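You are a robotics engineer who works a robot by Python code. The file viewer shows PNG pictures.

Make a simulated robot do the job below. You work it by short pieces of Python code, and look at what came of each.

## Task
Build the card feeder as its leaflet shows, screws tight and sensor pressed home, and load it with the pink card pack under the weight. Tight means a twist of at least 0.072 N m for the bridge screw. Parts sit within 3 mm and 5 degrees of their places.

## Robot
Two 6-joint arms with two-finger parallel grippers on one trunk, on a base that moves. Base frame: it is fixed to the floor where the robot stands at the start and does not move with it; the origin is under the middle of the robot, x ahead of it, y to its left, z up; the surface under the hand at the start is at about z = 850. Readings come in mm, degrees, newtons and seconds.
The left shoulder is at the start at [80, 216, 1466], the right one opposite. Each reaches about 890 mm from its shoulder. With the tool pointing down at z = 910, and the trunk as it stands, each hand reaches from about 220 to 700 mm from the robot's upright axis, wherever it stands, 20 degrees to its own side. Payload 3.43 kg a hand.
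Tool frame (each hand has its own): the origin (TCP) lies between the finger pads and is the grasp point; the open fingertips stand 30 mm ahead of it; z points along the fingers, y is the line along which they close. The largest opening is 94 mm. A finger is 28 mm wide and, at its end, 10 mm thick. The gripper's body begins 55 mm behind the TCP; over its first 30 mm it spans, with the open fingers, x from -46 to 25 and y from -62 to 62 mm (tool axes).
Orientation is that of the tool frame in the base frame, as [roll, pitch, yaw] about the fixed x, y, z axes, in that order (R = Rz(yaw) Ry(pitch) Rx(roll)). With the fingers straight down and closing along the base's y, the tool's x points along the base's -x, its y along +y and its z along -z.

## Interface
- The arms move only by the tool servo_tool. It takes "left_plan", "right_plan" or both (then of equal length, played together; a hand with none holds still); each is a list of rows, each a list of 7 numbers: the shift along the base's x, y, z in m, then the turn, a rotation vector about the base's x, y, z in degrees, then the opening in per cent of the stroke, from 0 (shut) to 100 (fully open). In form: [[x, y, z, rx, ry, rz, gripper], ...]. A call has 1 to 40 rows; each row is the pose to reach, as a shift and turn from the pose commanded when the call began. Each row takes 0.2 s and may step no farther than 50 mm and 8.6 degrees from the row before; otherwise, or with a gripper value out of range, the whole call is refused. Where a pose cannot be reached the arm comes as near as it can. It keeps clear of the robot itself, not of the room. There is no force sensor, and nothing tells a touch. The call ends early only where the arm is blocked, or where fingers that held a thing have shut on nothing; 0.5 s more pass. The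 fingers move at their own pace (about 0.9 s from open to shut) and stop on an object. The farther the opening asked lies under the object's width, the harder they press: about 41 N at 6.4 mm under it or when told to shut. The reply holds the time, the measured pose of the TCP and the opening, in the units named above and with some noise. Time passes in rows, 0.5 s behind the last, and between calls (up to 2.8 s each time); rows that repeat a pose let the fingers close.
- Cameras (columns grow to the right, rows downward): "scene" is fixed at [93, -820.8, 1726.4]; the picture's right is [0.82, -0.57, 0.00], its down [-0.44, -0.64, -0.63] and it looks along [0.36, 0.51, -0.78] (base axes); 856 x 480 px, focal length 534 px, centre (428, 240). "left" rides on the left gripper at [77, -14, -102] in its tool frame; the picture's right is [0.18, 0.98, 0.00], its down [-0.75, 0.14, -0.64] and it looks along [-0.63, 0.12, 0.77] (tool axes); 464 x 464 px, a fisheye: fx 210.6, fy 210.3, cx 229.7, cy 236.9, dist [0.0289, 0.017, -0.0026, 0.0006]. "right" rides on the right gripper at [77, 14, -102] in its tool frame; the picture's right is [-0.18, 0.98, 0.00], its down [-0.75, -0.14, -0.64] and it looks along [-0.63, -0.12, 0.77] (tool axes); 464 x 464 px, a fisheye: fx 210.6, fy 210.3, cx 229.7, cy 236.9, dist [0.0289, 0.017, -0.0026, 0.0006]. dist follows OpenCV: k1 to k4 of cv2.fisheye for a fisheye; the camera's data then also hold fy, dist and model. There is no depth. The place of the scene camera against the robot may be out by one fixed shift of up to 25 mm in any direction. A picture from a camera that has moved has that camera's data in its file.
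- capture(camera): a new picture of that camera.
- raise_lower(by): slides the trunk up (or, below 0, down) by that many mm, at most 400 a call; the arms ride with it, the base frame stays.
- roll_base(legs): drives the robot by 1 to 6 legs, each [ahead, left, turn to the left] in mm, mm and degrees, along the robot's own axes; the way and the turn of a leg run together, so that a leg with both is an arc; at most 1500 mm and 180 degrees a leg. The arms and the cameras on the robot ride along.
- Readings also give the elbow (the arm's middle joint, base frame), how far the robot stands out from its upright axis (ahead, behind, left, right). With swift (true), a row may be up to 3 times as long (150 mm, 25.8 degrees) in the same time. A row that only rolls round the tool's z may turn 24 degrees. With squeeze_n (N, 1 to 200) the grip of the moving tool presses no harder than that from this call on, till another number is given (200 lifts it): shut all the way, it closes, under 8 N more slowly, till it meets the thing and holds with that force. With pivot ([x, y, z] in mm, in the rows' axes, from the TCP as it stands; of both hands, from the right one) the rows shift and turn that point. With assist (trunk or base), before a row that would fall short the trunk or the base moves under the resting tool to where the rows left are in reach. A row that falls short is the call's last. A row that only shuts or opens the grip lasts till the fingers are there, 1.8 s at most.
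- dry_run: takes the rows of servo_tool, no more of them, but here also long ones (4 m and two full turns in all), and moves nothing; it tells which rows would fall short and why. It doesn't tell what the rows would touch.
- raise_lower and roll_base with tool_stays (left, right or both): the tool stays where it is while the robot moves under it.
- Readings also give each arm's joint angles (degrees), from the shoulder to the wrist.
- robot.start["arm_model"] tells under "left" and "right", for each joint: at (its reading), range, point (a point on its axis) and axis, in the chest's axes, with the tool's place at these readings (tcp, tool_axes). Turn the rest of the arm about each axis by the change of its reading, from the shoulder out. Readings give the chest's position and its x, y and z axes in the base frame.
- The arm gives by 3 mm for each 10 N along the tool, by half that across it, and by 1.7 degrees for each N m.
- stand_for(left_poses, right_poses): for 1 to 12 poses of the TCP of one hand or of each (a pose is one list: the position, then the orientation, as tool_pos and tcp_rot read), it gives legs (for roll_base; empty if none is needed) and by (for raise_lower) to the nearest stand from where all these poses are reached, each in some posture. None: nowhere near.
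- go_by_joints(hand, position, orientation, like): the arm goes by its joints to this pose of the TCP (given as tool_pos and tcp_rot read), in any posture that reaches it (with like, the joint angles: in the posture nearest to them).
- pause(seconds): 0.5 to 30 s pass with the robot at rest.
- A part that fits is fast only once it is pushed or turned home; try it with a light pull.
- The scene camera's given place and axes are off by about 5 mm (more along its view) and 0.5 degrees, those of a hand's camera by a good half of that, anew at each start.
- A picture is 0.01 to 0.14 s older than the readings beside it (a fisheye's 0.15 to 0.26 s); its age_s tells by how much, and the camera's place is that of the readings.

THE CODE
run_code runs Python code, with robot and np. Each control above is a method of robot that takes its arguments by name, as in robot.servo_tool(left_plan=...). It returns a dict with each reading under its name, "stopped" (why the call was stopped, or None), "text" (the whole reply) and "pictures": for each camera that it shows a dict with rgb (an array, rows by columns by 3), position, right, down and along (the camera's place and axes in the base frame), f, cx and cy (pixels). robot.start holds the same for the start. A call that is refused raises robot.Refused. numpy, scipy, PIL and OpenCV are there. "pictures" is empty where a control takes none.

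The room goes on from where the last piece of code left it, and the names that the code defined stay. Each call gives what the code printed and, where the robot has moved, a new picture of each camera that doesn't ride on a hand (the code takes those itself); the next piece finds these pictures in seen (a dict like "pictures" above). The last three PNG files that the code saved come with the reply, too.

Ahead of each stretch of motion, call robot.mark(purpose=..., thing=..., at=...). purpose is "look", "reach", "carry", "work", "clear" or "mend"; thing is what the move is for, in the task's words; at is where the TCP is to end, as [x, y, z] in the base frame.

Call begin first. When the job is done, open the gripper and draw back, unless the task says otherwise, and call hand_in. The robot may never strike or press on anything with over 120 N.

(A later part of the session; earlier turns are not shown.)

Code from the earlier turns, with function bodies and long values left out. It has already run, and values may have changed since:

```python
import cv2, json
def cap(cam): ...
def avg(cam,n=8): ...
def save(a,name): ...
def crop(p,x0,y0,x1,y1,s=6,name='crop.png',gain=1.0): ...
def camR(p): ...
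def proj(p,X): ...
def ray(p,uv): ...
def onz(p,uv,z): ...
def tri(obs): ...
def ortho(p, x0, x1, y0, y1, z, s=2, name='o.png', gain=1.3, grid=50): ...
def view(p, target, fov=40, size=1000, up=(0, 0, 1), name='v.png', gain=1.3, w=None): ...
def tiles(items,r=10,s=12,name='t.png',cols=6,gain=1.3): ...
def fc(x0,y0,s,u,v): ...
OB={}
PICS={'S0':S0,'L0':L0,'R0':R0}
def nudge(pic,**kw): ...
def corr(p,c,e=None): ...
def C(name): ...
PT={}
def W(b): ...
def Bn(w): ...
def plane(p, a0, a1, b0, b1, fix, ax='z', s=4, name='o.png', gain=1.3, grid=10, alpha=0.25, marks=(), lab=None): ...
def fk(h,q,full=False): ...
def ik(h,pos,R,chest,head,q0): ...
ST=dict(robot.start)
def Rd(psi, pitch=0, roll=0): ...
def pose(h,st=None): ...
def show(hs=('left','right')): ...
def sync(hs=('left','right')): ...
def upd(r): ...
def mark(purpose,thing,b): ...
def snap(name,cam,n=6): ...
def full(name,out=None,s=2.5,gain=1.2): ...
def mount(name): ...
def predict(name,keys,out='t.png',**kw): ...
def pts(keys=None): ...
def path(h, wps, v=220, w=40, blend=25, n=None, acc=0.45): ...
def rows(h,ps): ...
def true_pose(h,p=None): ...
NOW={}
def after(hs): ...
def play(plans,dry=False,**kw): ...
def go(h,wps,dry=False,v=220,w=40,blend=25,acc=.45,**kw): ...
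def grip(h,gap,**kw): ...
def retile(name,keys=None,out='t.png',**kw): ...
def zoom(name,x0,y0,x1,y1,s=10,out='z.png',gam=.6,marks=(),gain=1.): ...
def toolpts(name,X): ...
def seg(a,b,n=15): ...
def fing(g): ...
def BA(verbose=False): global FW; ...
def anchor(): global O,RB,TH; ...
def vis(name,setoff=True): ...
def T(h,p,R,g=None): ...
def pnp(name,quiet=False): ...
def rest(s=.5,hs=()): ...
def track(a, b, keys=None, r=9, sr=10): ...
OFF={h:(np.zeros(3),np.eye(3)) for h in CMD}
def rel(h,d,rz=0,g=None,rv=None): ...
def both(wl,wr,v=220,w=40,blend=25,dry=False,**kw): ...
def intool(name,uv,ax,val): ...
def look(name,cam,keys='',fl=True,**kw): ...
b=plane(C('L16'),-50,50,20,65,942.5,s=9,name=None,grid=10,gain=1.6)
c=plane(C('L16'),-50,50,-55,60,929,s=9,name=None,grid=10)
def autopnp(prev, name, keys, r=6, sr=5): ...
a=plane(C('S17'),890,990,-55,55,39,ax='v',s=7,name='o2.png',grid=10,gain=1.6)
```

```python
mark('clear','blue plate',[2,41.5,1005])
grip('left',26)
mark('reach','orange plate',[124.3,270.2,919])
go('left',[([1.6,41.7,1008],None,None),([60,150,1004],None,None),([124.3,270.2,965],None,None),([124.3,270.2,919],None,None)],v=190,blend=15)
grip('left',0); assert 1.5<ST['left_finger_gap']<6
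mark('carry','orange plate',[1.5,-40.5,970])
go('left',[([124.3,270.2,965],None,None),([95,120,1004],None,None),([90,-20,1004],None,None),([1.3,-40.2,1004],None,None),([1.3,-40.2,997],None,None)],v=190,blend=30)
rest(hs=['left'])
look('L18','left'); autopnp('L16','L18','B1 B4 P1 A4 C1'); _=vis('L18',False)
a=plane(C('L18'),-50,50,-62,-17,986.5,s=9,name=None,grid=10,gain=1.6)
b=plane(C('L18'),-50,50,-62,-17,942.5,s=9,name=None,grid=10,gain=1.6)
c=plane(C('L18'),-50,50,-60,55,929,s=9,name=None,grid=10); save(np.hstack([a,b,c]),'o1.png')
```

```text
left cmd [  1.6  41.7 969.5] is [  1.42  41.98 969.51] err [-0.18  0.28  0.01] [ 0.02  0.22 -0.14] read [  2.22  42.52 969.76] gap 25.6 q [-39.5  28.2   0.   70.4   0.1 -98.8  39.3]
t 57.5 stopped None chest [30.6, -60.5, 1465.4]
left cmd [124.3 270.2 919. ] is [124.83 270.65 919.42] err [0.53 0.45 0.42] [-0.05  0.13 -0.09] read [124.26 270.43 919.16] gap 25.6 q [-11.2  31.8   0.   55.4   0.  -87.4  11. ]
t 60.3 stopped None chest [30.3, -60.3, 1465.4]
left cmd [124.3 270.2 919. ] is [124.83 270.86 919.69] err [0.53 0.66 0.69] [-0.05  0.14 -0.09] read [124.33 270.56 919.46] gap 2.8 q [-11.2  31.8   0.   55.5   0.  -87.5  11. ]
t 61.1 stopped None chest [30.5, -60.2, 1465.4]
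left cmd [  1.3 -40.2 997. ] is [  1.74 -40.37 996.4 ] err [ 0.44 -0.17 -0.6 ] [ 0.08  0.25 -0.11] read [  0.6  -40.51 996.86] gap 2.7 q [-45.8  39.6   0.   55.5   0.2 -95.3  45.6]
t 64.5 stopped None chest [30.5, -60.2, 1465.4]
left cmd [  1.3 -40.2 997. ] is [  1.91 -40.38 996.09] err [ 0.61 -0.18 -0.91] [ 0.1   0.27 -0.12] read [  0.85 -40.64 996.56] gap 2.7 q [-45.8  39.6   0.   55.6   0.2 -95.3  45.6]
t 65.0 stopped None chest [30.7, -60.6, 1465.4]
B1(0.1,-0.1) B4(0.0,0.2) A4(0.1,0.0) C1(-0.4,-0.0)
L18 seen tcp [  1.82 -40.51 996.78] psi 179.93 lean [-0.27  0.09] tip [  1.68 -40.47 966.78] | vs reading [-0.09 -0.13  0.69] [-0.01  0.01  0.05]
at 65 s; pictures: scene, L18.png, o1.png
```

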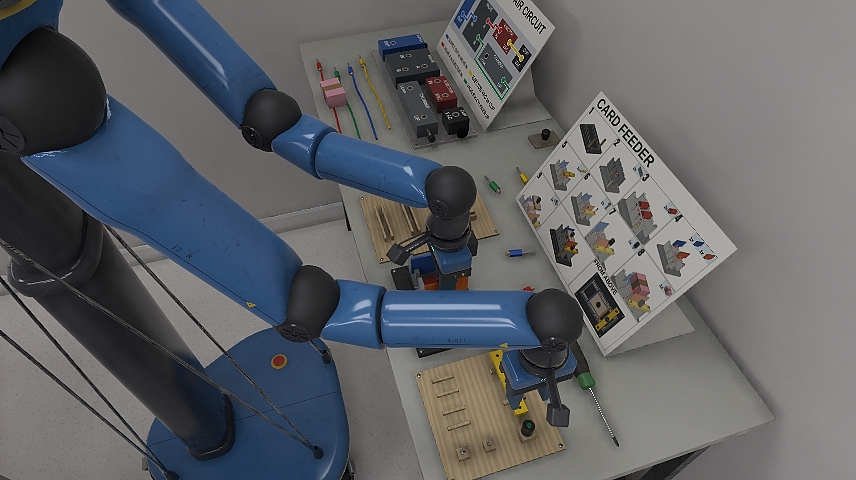

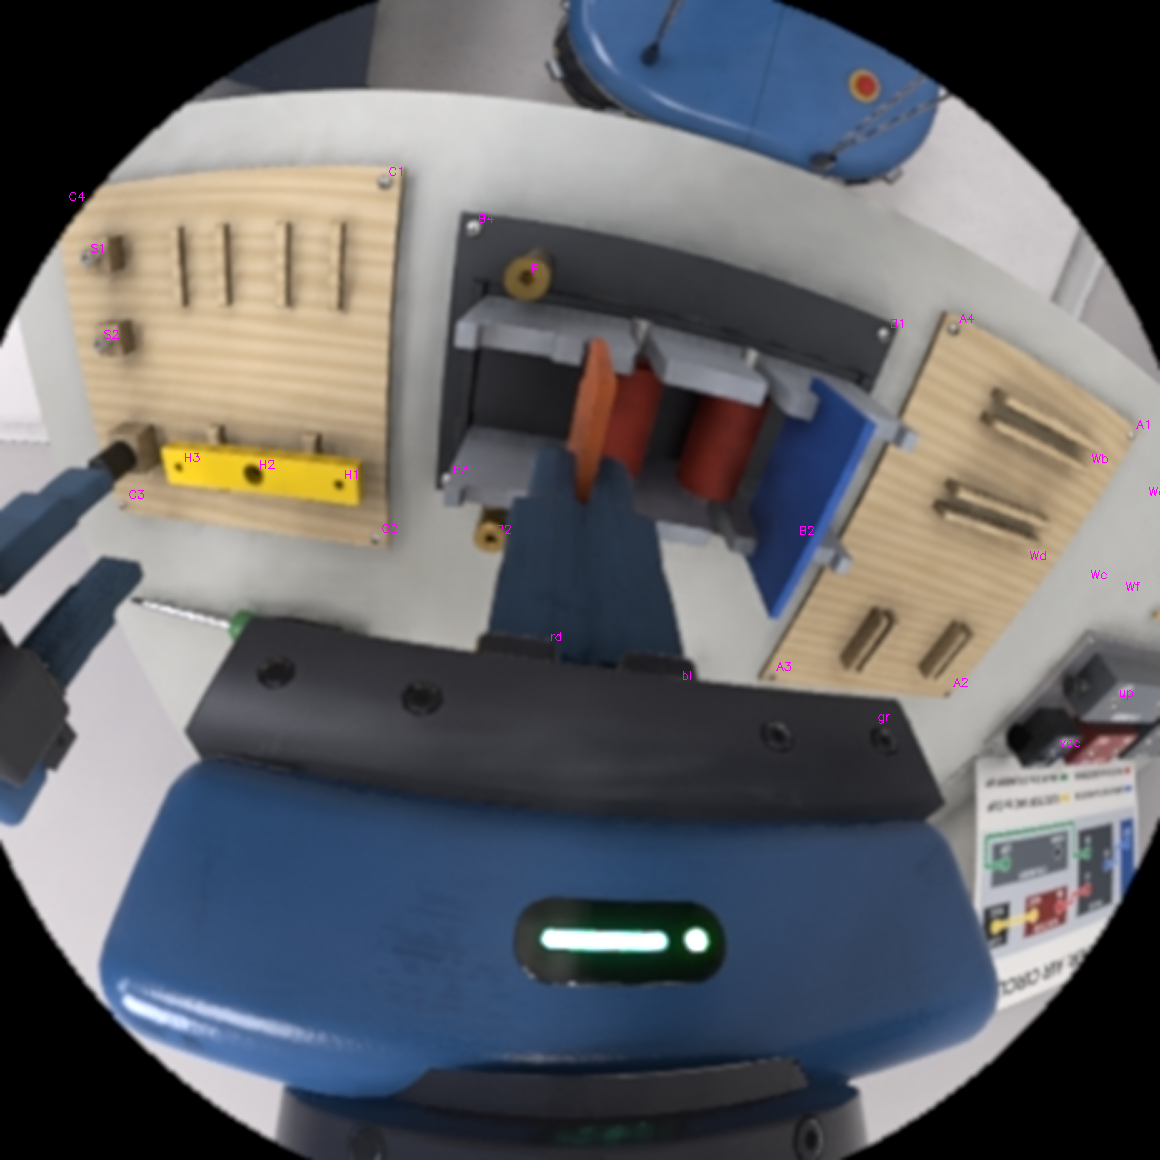

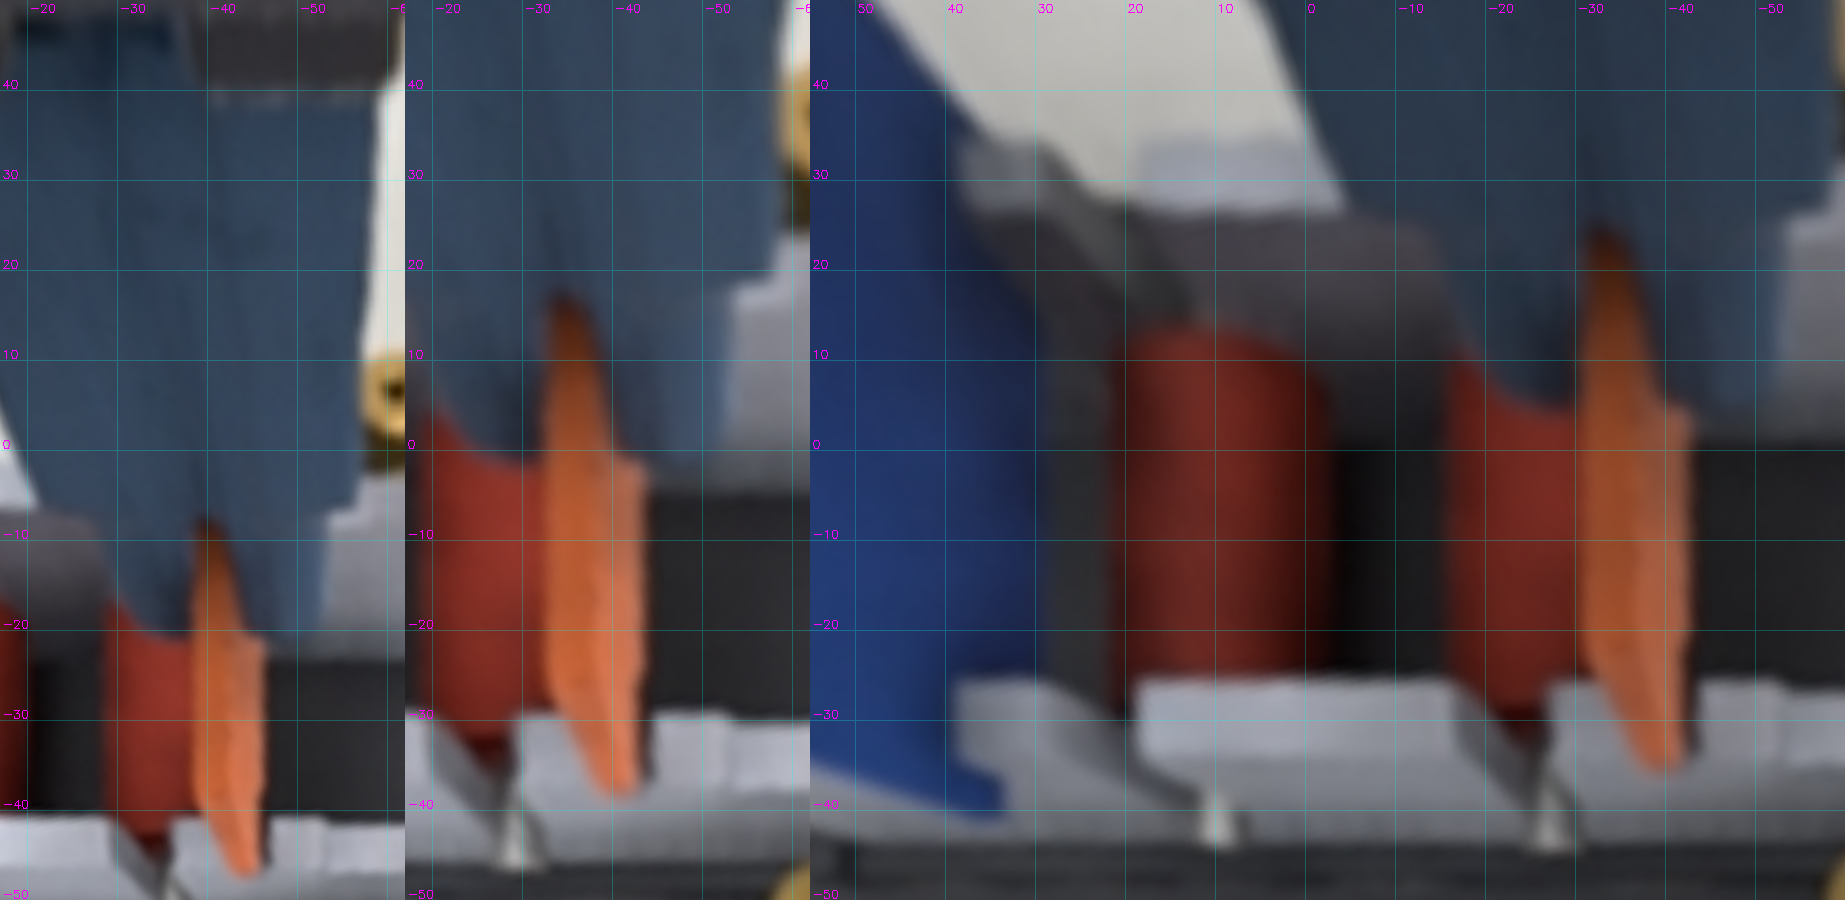

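```python
go('left',[rel('left',[-.5,.3,-2]),rel('left',[-.5,.3,-27.7])],v=40)
assert NOW['left'][0][2]<972
mark('clear','orange plate',[110,150,1040])
grip('left',26)
go('left',[rel('left',[0,0,42]),([110,150,1040],None,50)],v=190,blend=15)
rest(hs=['left'])
look('L19','left'); snap('S19','scene'); crop(PICS['S19'],370,200,520,370,6,'c1.png',1.4)
look('R19','right',fl=False); autopnp('R14','R19','C1 C2 C3 C4 H1 H2 H3'); _=vis('R19')
a=plane(C('R19'),35,95,-310,-130,873.2,s=8,name=None,grid=10,gain=1.1)
b=plane(C('R11'),850,915,-310,-130,54,ax='u',s=8,name=None,grid=10,gain=1.1)
c=plane(C('R13'),850,915,-310,-130,65,ax='u',s=8,name=None,grid=10,gain=1.1)
save(np.vstack([a,b,c]),'o1.png')
```

```text
left cmd [  0.8 -39.9 969.3] is [  0.93 -40.78 971.09] err [ 0.13 -0.88  1.79] [-0.02  0.26 -0.05] read [ -0.42 -40.94 971.66] gap 2.7 q [-45.9  39.9   0.   50.3   0.1 -90.4  45.7]
t 66.4 stopped None chest [30.2, -60.1, 1465.5]
left cmd [  0.8 -39.9 969.3] is [  1.09 -40.01 970.18] err [ 0.29 -0.11  0.88] [-0.03  0.26 -0.13] read [  1.63 -39.45 970.16] gap 25.8 q [-45.9  39.9   0.   50.1   0.1 -90.2  45.7]
t 67.2 stopped None chest [30.5, -60.5, 1465.3]
left cmd [ 110.  150. 1040.] is [ 109.79  149.07 1039.68] err [-0.21 -0.93 -0.32] [-0.08  0.25 -0.07] read [ 109.93  148.91 1039.86] gap 49.8 q [ -23.7   36.2    0.    69.5    0.2 -105.8   23.5]
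t 69.6 stopped None chest [30.5, -60.4, 1465.4]
left cmd [ 110.  150. 1040.] is [ 109.72  148.93 1039.65] err [-0.28 -1.07 -0.35] [-0.04  0.22 -0.05] read [ 109.86  148.78 1039.86] gap 49.8 q [ -23.8   36.2    0.    69.5    0.1 -105.8   23.6]
t 70.1 stopped None chest [30.5, -60.3, 1465.4]
C1(-0.1,0.3) C2(0.1,-0.0) C3(-0.3,-0.4) C4(0.1,0.2) H1(0.1,-0.1) H2(0.0,0.0) H3(0.0,0.1)
R19 seen tcp [  66.08 -256.58  959.45] psi 270.05 lean [0.01 0.05] tip [  66.09 -256.55  929.45] | vs reading [-0.52  0.08  0.59] [ 0.02  0.07 -0.03]
at 70 s; pictures: scene, L19.png, c1.png, o1.png
```

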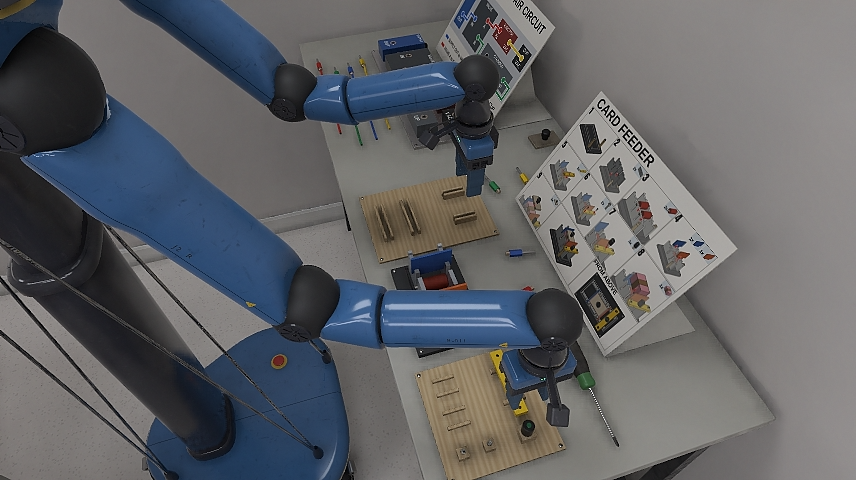

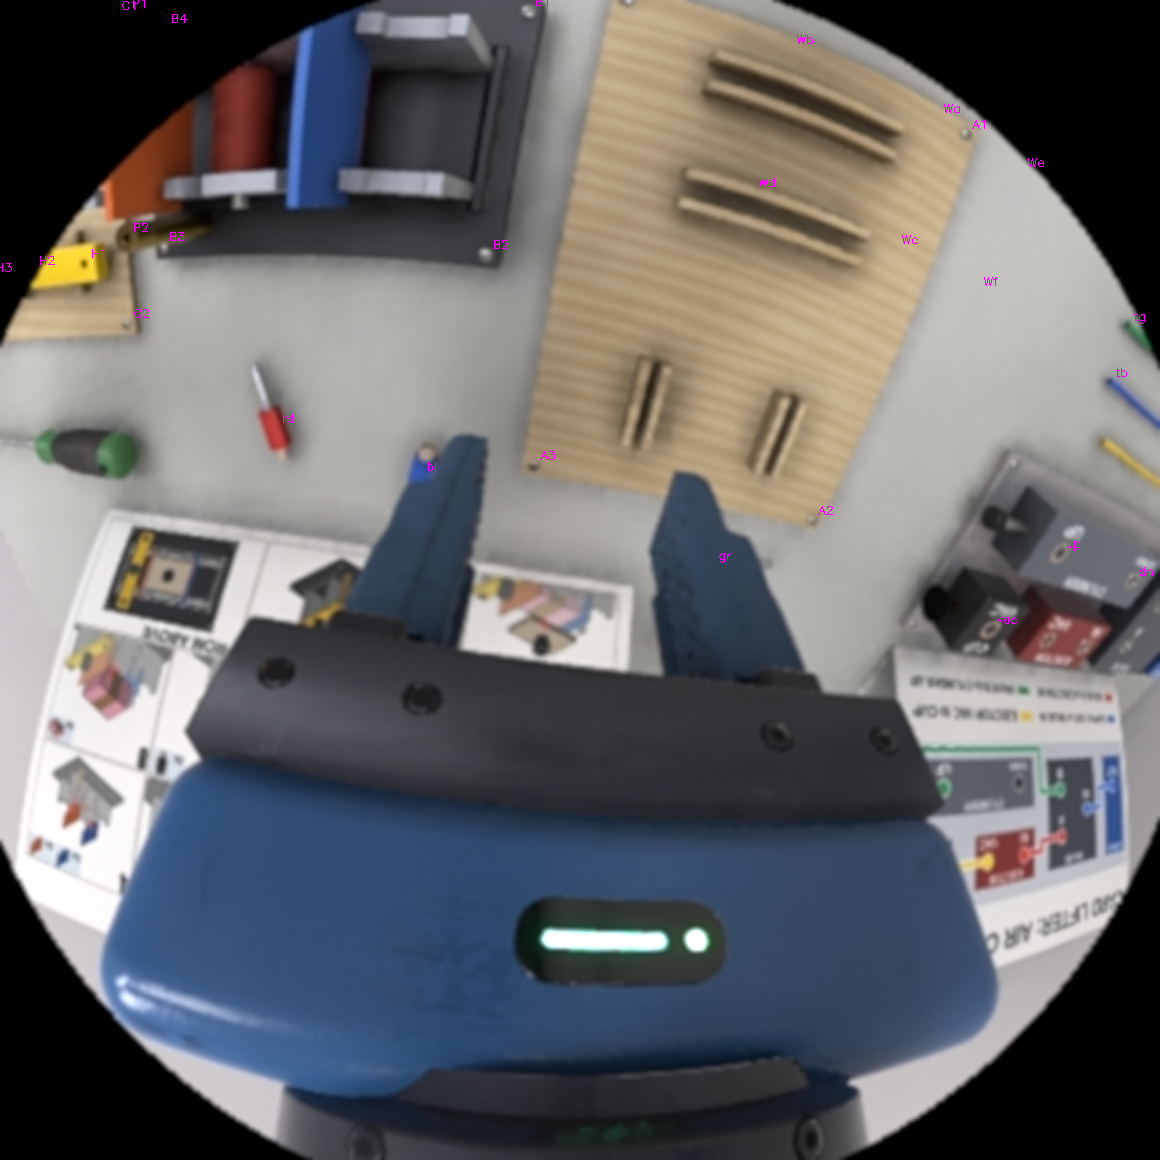

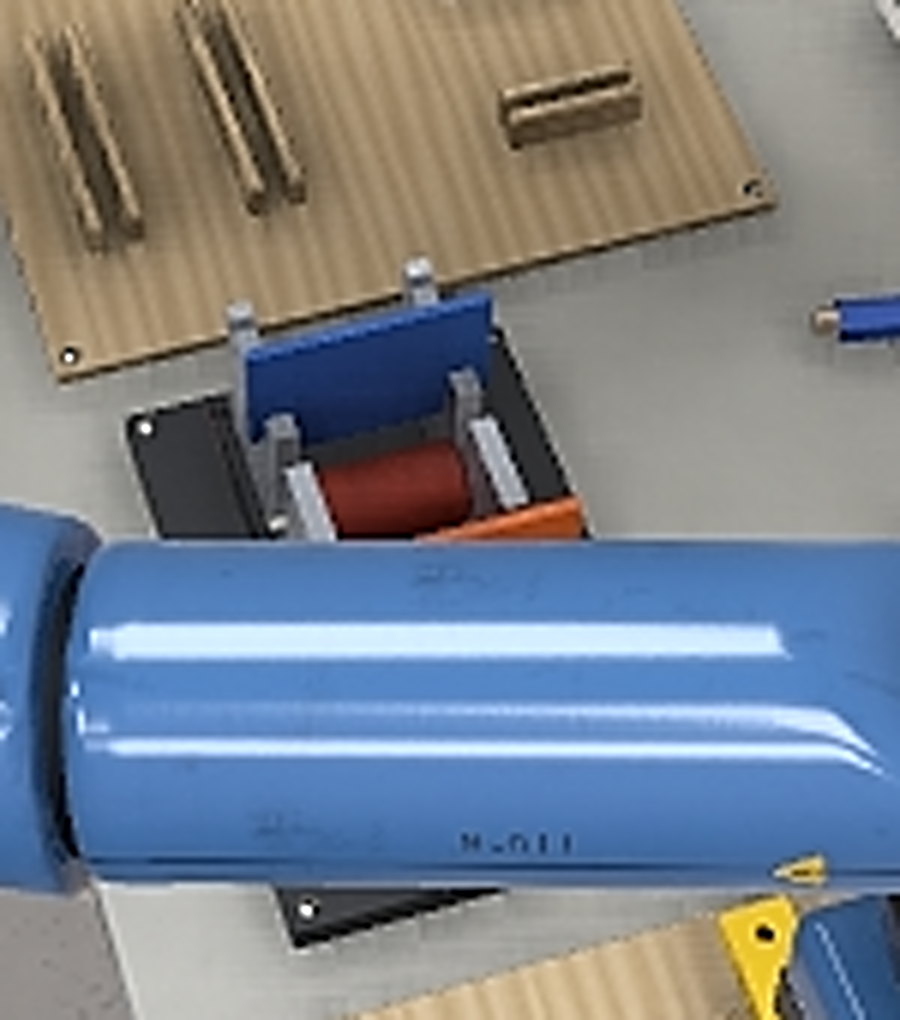

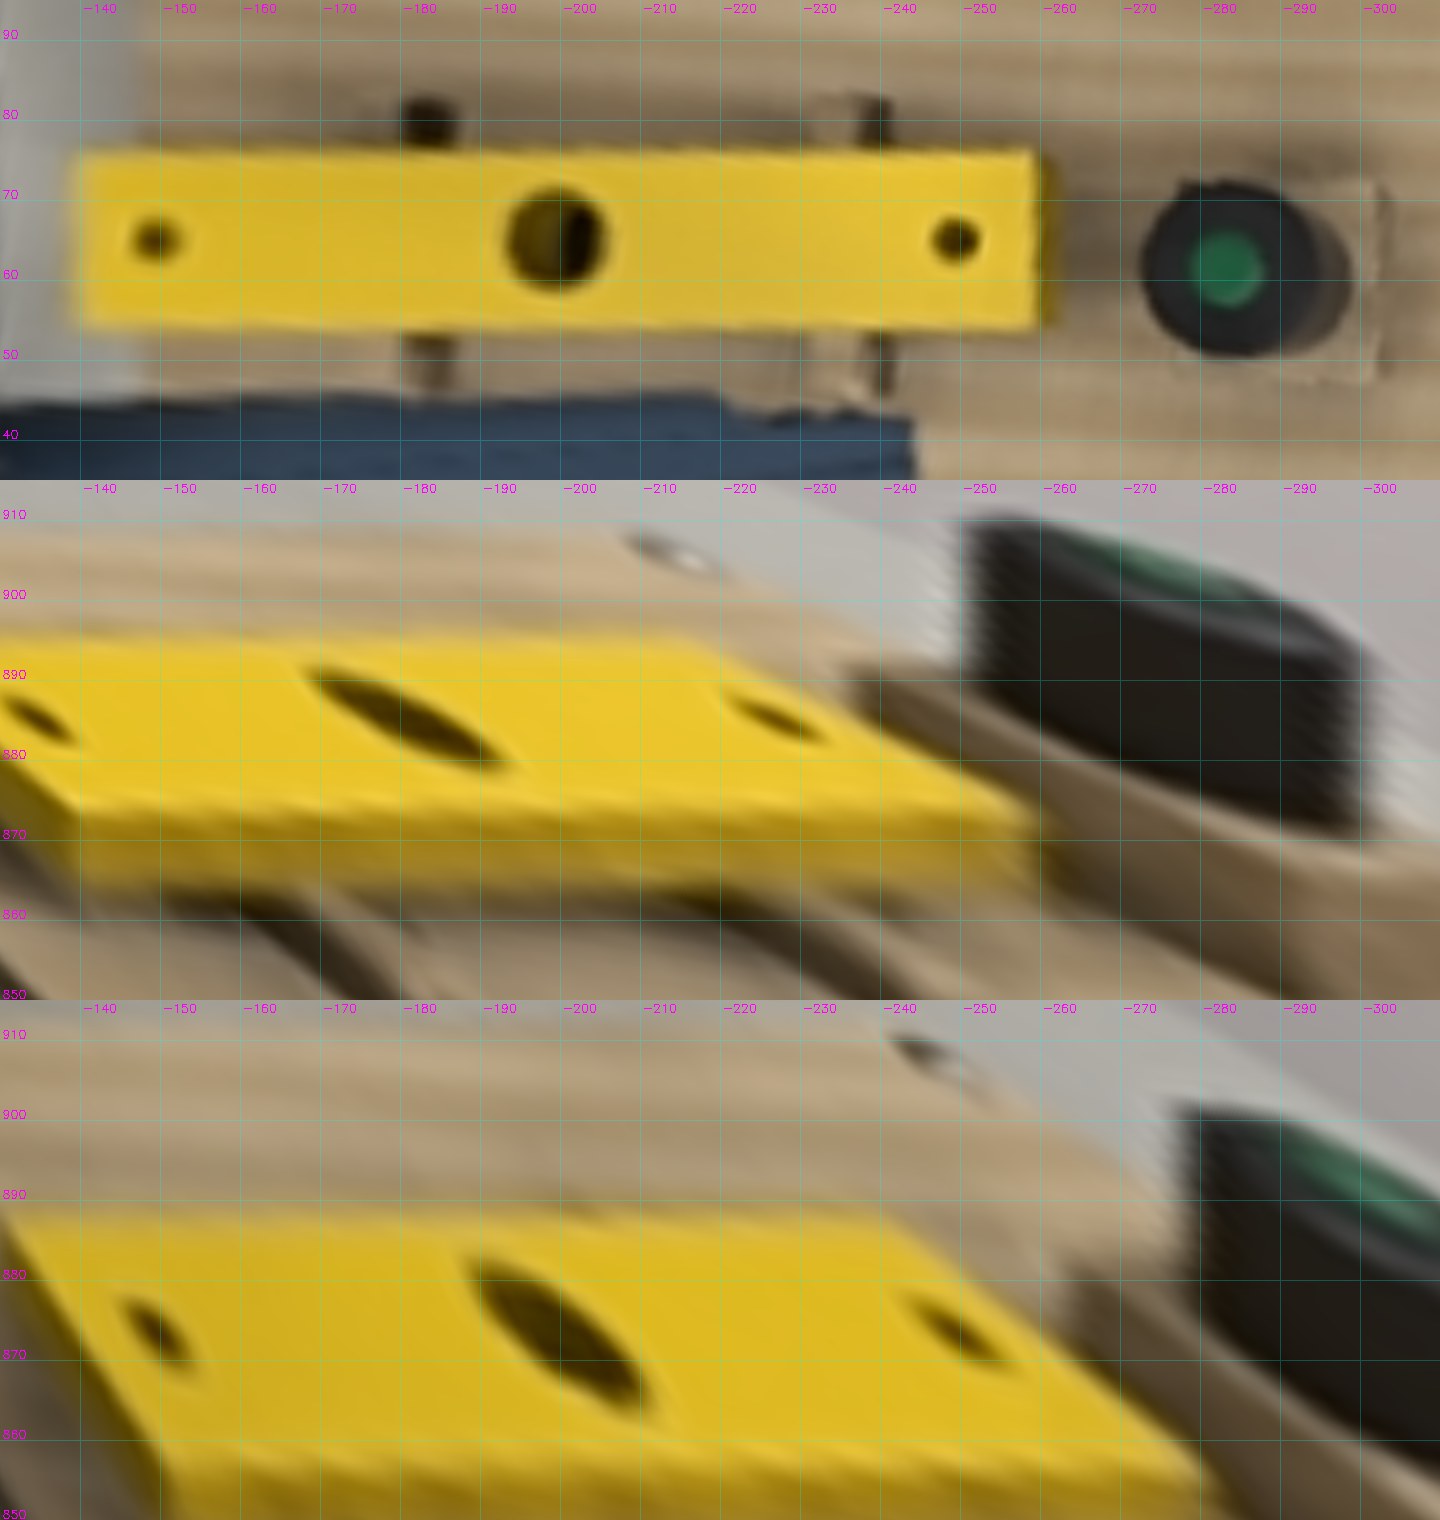

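```python
mark('reach','bridge',[65,-256.3,891])
go('right',[T('right',[65,-256.3,891],Rd(270))],v=110)
grip('right',0); assert 18<ST['right_finger_gap']<26
OFF['right']=(np.array([-.9,0,1.5]),np.eye(3))
mark('carry','bridge',[-56.6,-65.5,951.5])
go('right',[T('right',[65,-256.3,950],Rd(270)),T('right',[-45,-150,975],Rd(185)),T('right',[-56.6,-65.5,975],Rd(180.15)),T('right',[-56.6,-65.5,962],Rd(180.15))],v=150,blend=15)
rest(hs=['right'])
look('R20','right'); autopnp('R13','R20','B1 B4 C1 A4 C4'); _=vis('R20',False); retile('R20')
```

```text
right cmd [  65.32 -255.72  889.95] is [  64.95 -254.45  891.81] err [-0.37  1.27  1.87] [ 0.11 -0.09  0.06] read [  65.04 -254.33  892.46] gap 40.2 q [  23.1   26.     0.    60.     0.1  -86.  -113. ]
t 71.8 stopped None chest [30.5, -60.4, 1465.4]
right cmd [  65.32 -255.72  889.95] is [  65.24 -254.47  891.31] err [-0.08  1.25  1.36] [ 0.1  -0.08  0.06] read [  65.17 -254.39  891.96] gap 20.7 q [  23.1   26.     0.    59.8    0.   -85.8 -113. ]
t 72.5 stopped None chest [30.5, -60.4, 1465.4]
right cmd [-55.7 -65.5 960.5] is [-55.24 -64.48 960.59] err [0.46 1.02 0.09] [ 0.1   0.09 -0.28] read [-56.   -64.85 961.16] gap 20.7 q [   1.4   -0.8    0.   109.     0.2 -108.2   -1.2]
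t 76.8 stopped None chest [30.4, -60.5, 1465.4]
right cmd [-55.7 -65.5 960.5] is [-55.32 -64.51 960.61] err [0.38 0.99 0.11] [ 0.08  0.08 -0.26] read [-56.   -64.85 961.16] gap 20.7 q [   1.4   -0.8    0.   109.     0.2 -108.2   -1.2]
t 77.3 stopped None chest [30.4, -60.4, 1465.4]
B1(0.2,0.1) B4(-0.2,-0.1) C1(-0.2,-0.3) A4(0.0,-0.1) C4(0.2,0.2)
R20 seen tcp [-56.33 -64.15 961.13] psi 179.93 lean [-0.14  0.15] tip [-56.41 -64.07 931.13] | vs reading [-1.01  0.36  0.52] [0.07 0.06 0.04]
at 77 s; pictures: scene, R20.png, t.png
```

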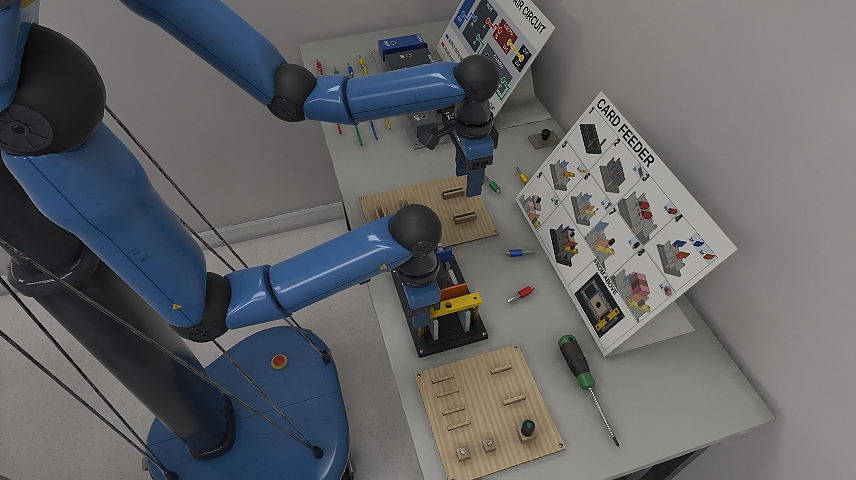

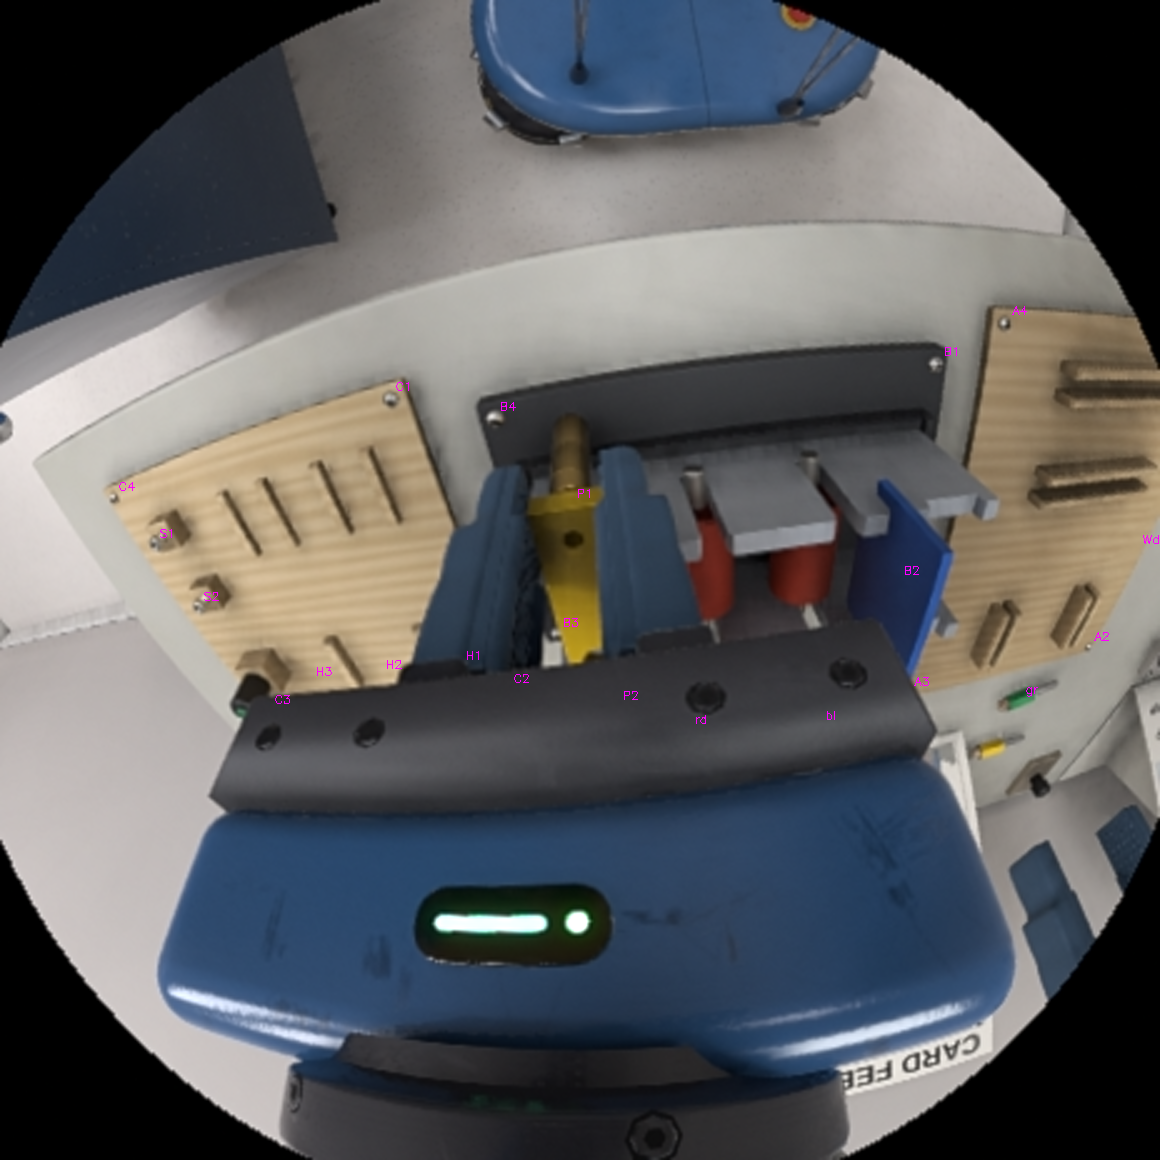

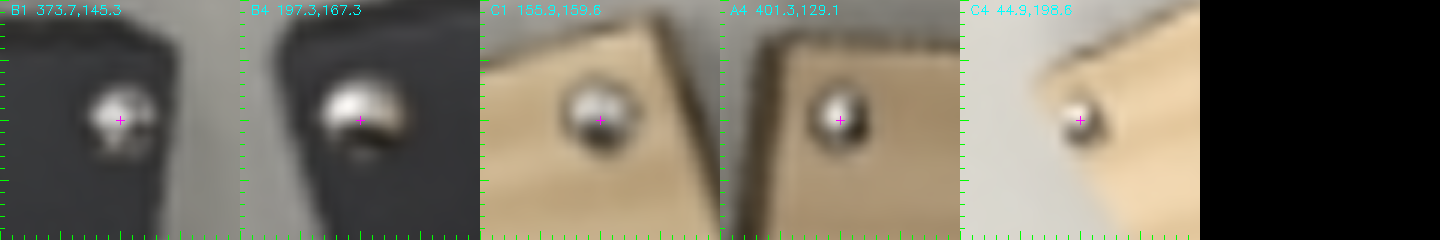

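```python
snap('S20','scene',12); look('L20','left',fl=False)
predict('L20','B1 B2 A3 A2 A1 C2'.split(),'t1.png')
p1=Bn(PT['P1']); p2=Bn(PT['P2']); mk=[p1[:2],p2[:2]]
a=plane(C('R20'),-70,70,-90,-40,942.9,s=8,name=None,grid=10,gain=1.6,marks=mk)
b=plane(C('S20'),-70,70,-90,-40,942.9,s=8,name=None,grid=10,gain=1.2,marks=mk)
c=plane(C('L20'),-70,70,-90,-40,942.9,s=8,name=None,grid=10,gain=1.1,marks=mk)
d=plane(C('S6'),-70,70,-90,-40,p1[2],s=8,name=None,grid=10,gain=1.2,marks=mk)
save(np.hstack([a,b,c,d]),'o1.png'); print(p1,p2)
```

```text
[-49.75 -65.49 923.78] [ 50.16 -65.2  923.76]
at 77 s; pictures: t1.png, o1.png
```

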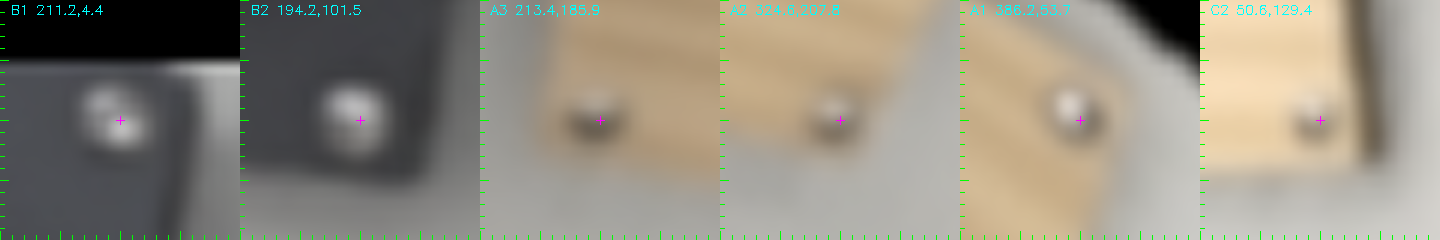

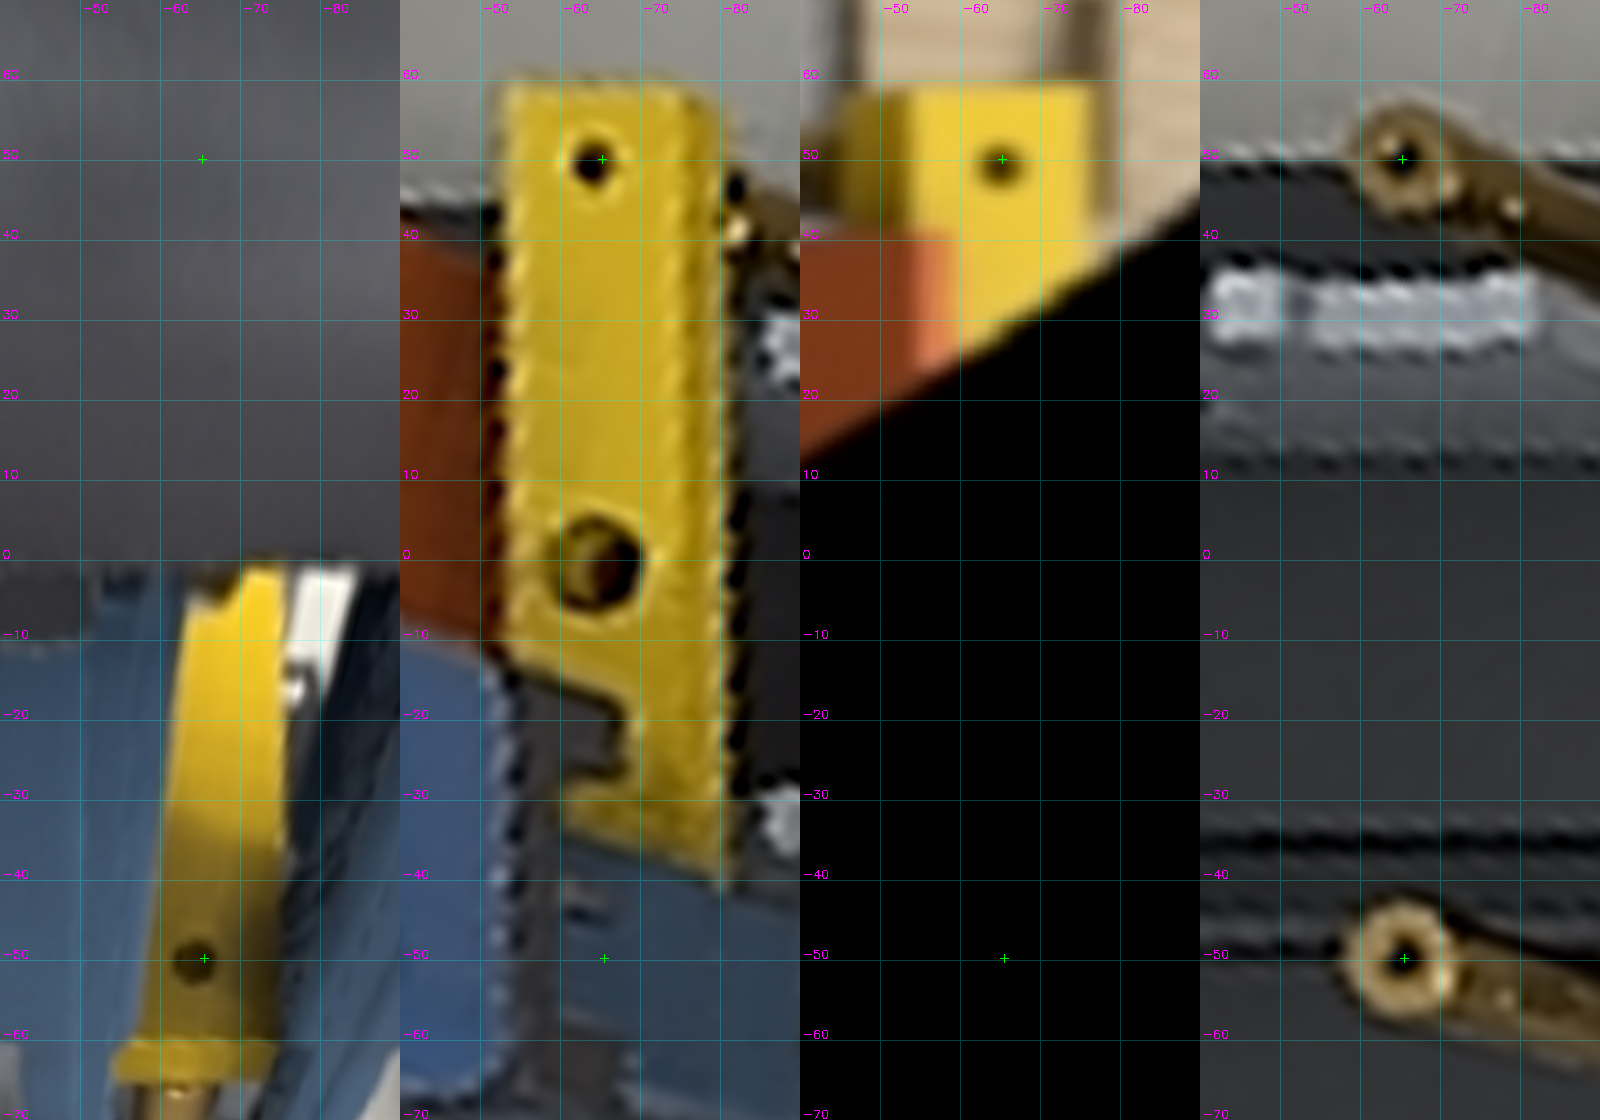

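```python
nudge('L20',B1=(-.4,-.2),B2=(-.4,0),A3=(-.4,-.3),A2=(-.4,-.1),A1=(-.4,-.4),C2=(-.5,-.1)); pnp('L20')
go('right',[rel('right',[.65,-1.3,-1.5]),rel('right',[.65,-1.3,-8.6])],v=25)
rest(hs=['right'])
def bridgeview(n,z):
    look('R'+n,'right',fl=False); autopnp('R20','R'+n,'B1 B4 C1 A4 C4'); _=vis('R'+n,False)
    snap('S'+n,'scene',12); look('L'+n,'left',fl=False); autopnp('L20','L'+n,'B1 B2 A3 A2 A1 C2')
    save(np.hstack([plane(C(c+n),-70,70,-90,-40,z,s=9,name=None,grid=10,gain=g,marks=mk) for c,g in [('R',1.6),('S',1.2),('L',1.1)]]),'o1.png')
bridgeview('21',934.3)
```

```text
B1(-0.0,0.0) B2(-0.0,-0.1) A3(0.0,0.2) A2(0.1,-0.1) A1(0.1,0.2) C2(0.1,0.1)
right cmd [-55.05 -66.8  951.9 ] is [-55.25 -64.77 953.34] err [-0.2   2.03  1.44] [ 0.23  0.1  -0.19] read [-55.12 -64.99 953.16] gap 20.7 q [   1.6   -0.9    0.   107.6    0.2 -106.7   -1.4]
t 78.3 stopped None chest [30.4, -60.2, 1465.4]
right cmd [-55.05 -66.8  951.9 ] is [-55.11 -64.82 953.35] err [-0.06  1.98  1.45] [ 0.24  0.1  -0.19] read [-54.99 -65.05 953.16] gap 20.7 q [   1.6   -0.9    0.   107.6    0.2 -106.7   -1.4]
t 78.8 stopped None chest [30.5, -60.2, 1465.4]
B1(-0.0,0.2) B4(-0.0,-0.1) C1(-0.2,-0.1) A4(-0.0,-0.2) C4(0.1,0.1)
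R21 seen tcp [-55.43 -65.62 953.25] psi 179.94 lean [-0.12  0.18] tip [-55.49 -65.53 923.25] | vs reading [-0.32 -0.81 -0.1 ] [-0.06  0.03 -0.02]
B1(-0.1,0.0) B2(0.1,-0.1) A3(0.1,0.1) A2(-0.0,0.0) A1(0.0,0.1) C2(0.1,0.1)
at 79 s; pictures: scene, o1.png
```

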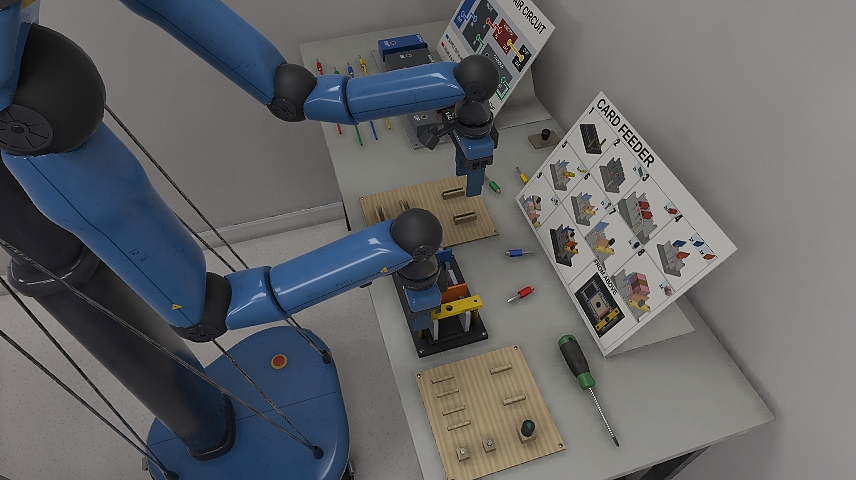

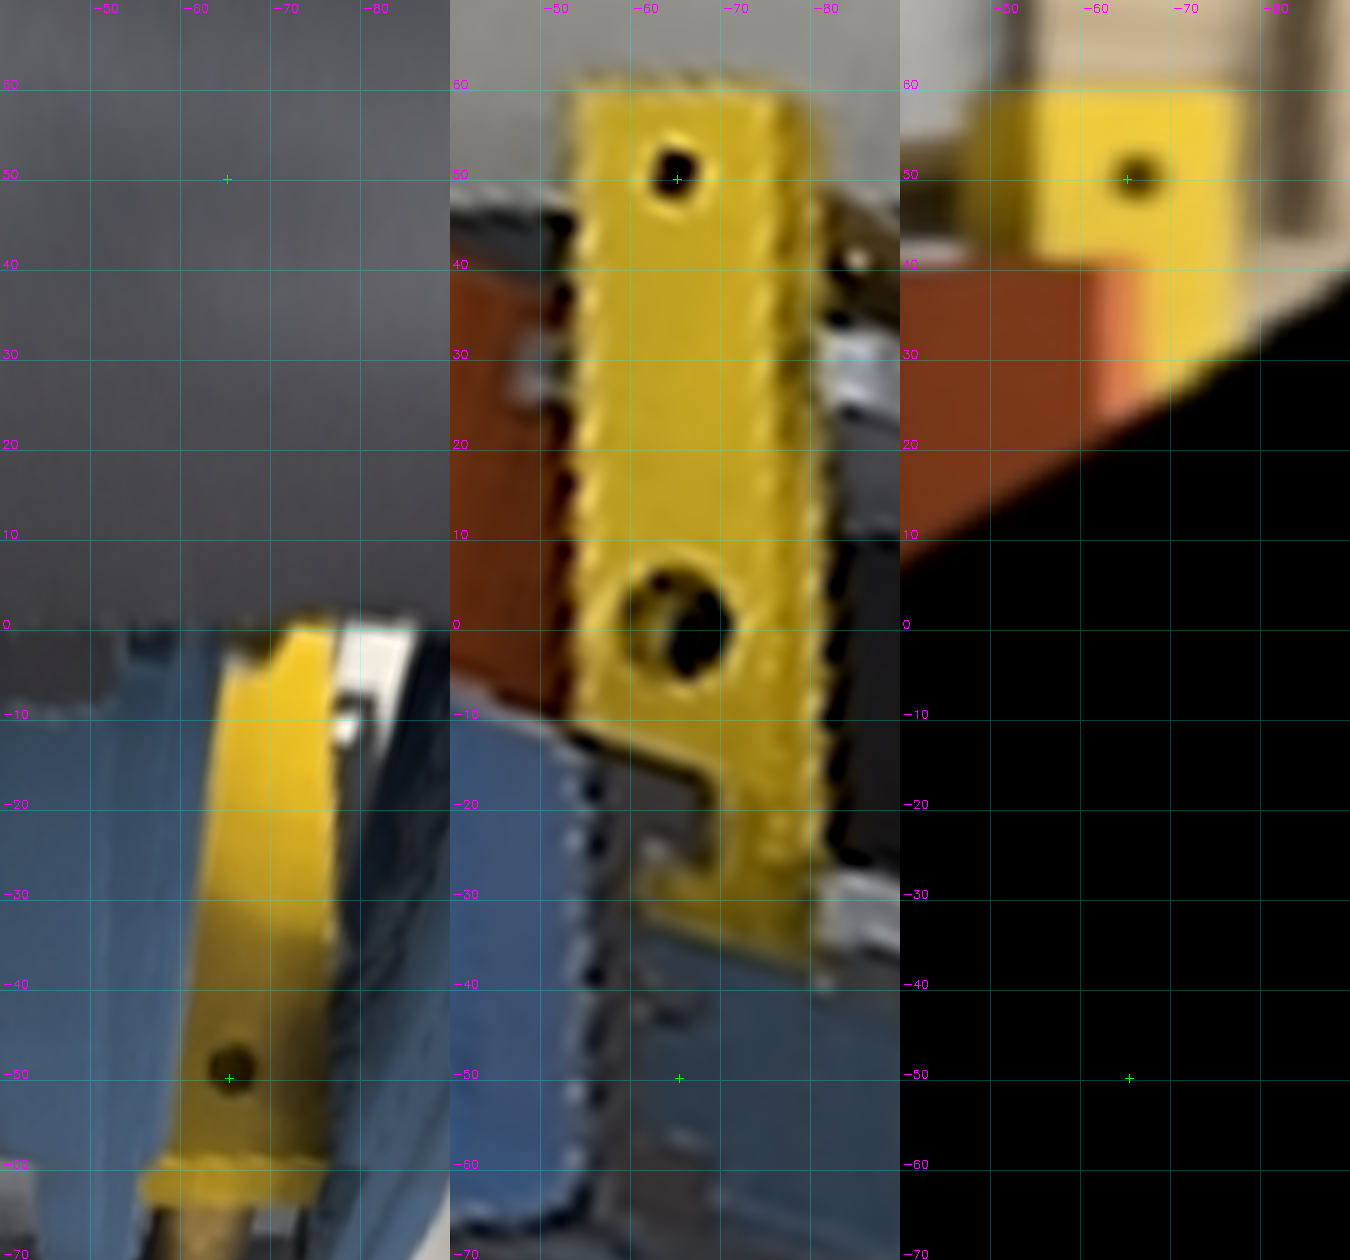

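```python
go('right',[rel('right',[-.3,.25,-2.3])],v=15)
rest(hs=['right'])
bridgeview('22',933.8)
```

```text
right cmd [-55.35 -66.55 949.6 ] is [-56.76 -65.94 951.24] err [-1.41  0.61  1.64] [ 0.1  -0.08 -0.24] read [-56.64 -65.47 952.96] gap 20.7 q [   1.6   -1.1    0.   107.5    0.1 -106.3   -1.4]
t 79.6 stopped None chest [29.9, -59.9, 1465.4]
right cmd [-55.35 -66.55 949.6 ] is [-56.7  -65.9  951.35] err [-1.35  0.65  1.75] [ 0.1  -0.07 -0.24] read [-56.61 -65.56 952.96] gap 20.7 q [   1.6   -1.1    0.   107.5    0.1 -106.3   -1.4]
t 80.1 stopped None chest [30.1, -60.0, 1465.4]
B1(0.1,0.1) B4(0.0,-0.0) C1(-0.1,-0.1) A4(-0.1,-0.0) C4(0.1,0.2)
R22 seen tcp [-56.15 -65.54 951.79] psi 179.93 lean [0.12 0.14] tip [-56.09 -65.47 921.79] | vs reading [0.54 0.36 0.44] [ 0.04 -0.05  0.02]
B1(-0.1,0.2) B2(0.0,-0.2) A3(0.0,-0.1) A2(-0.1,-0.1) A1(0.0,0.1) C2(0.3,0.0)
at 80 s; pictures: scene, o1.png
```

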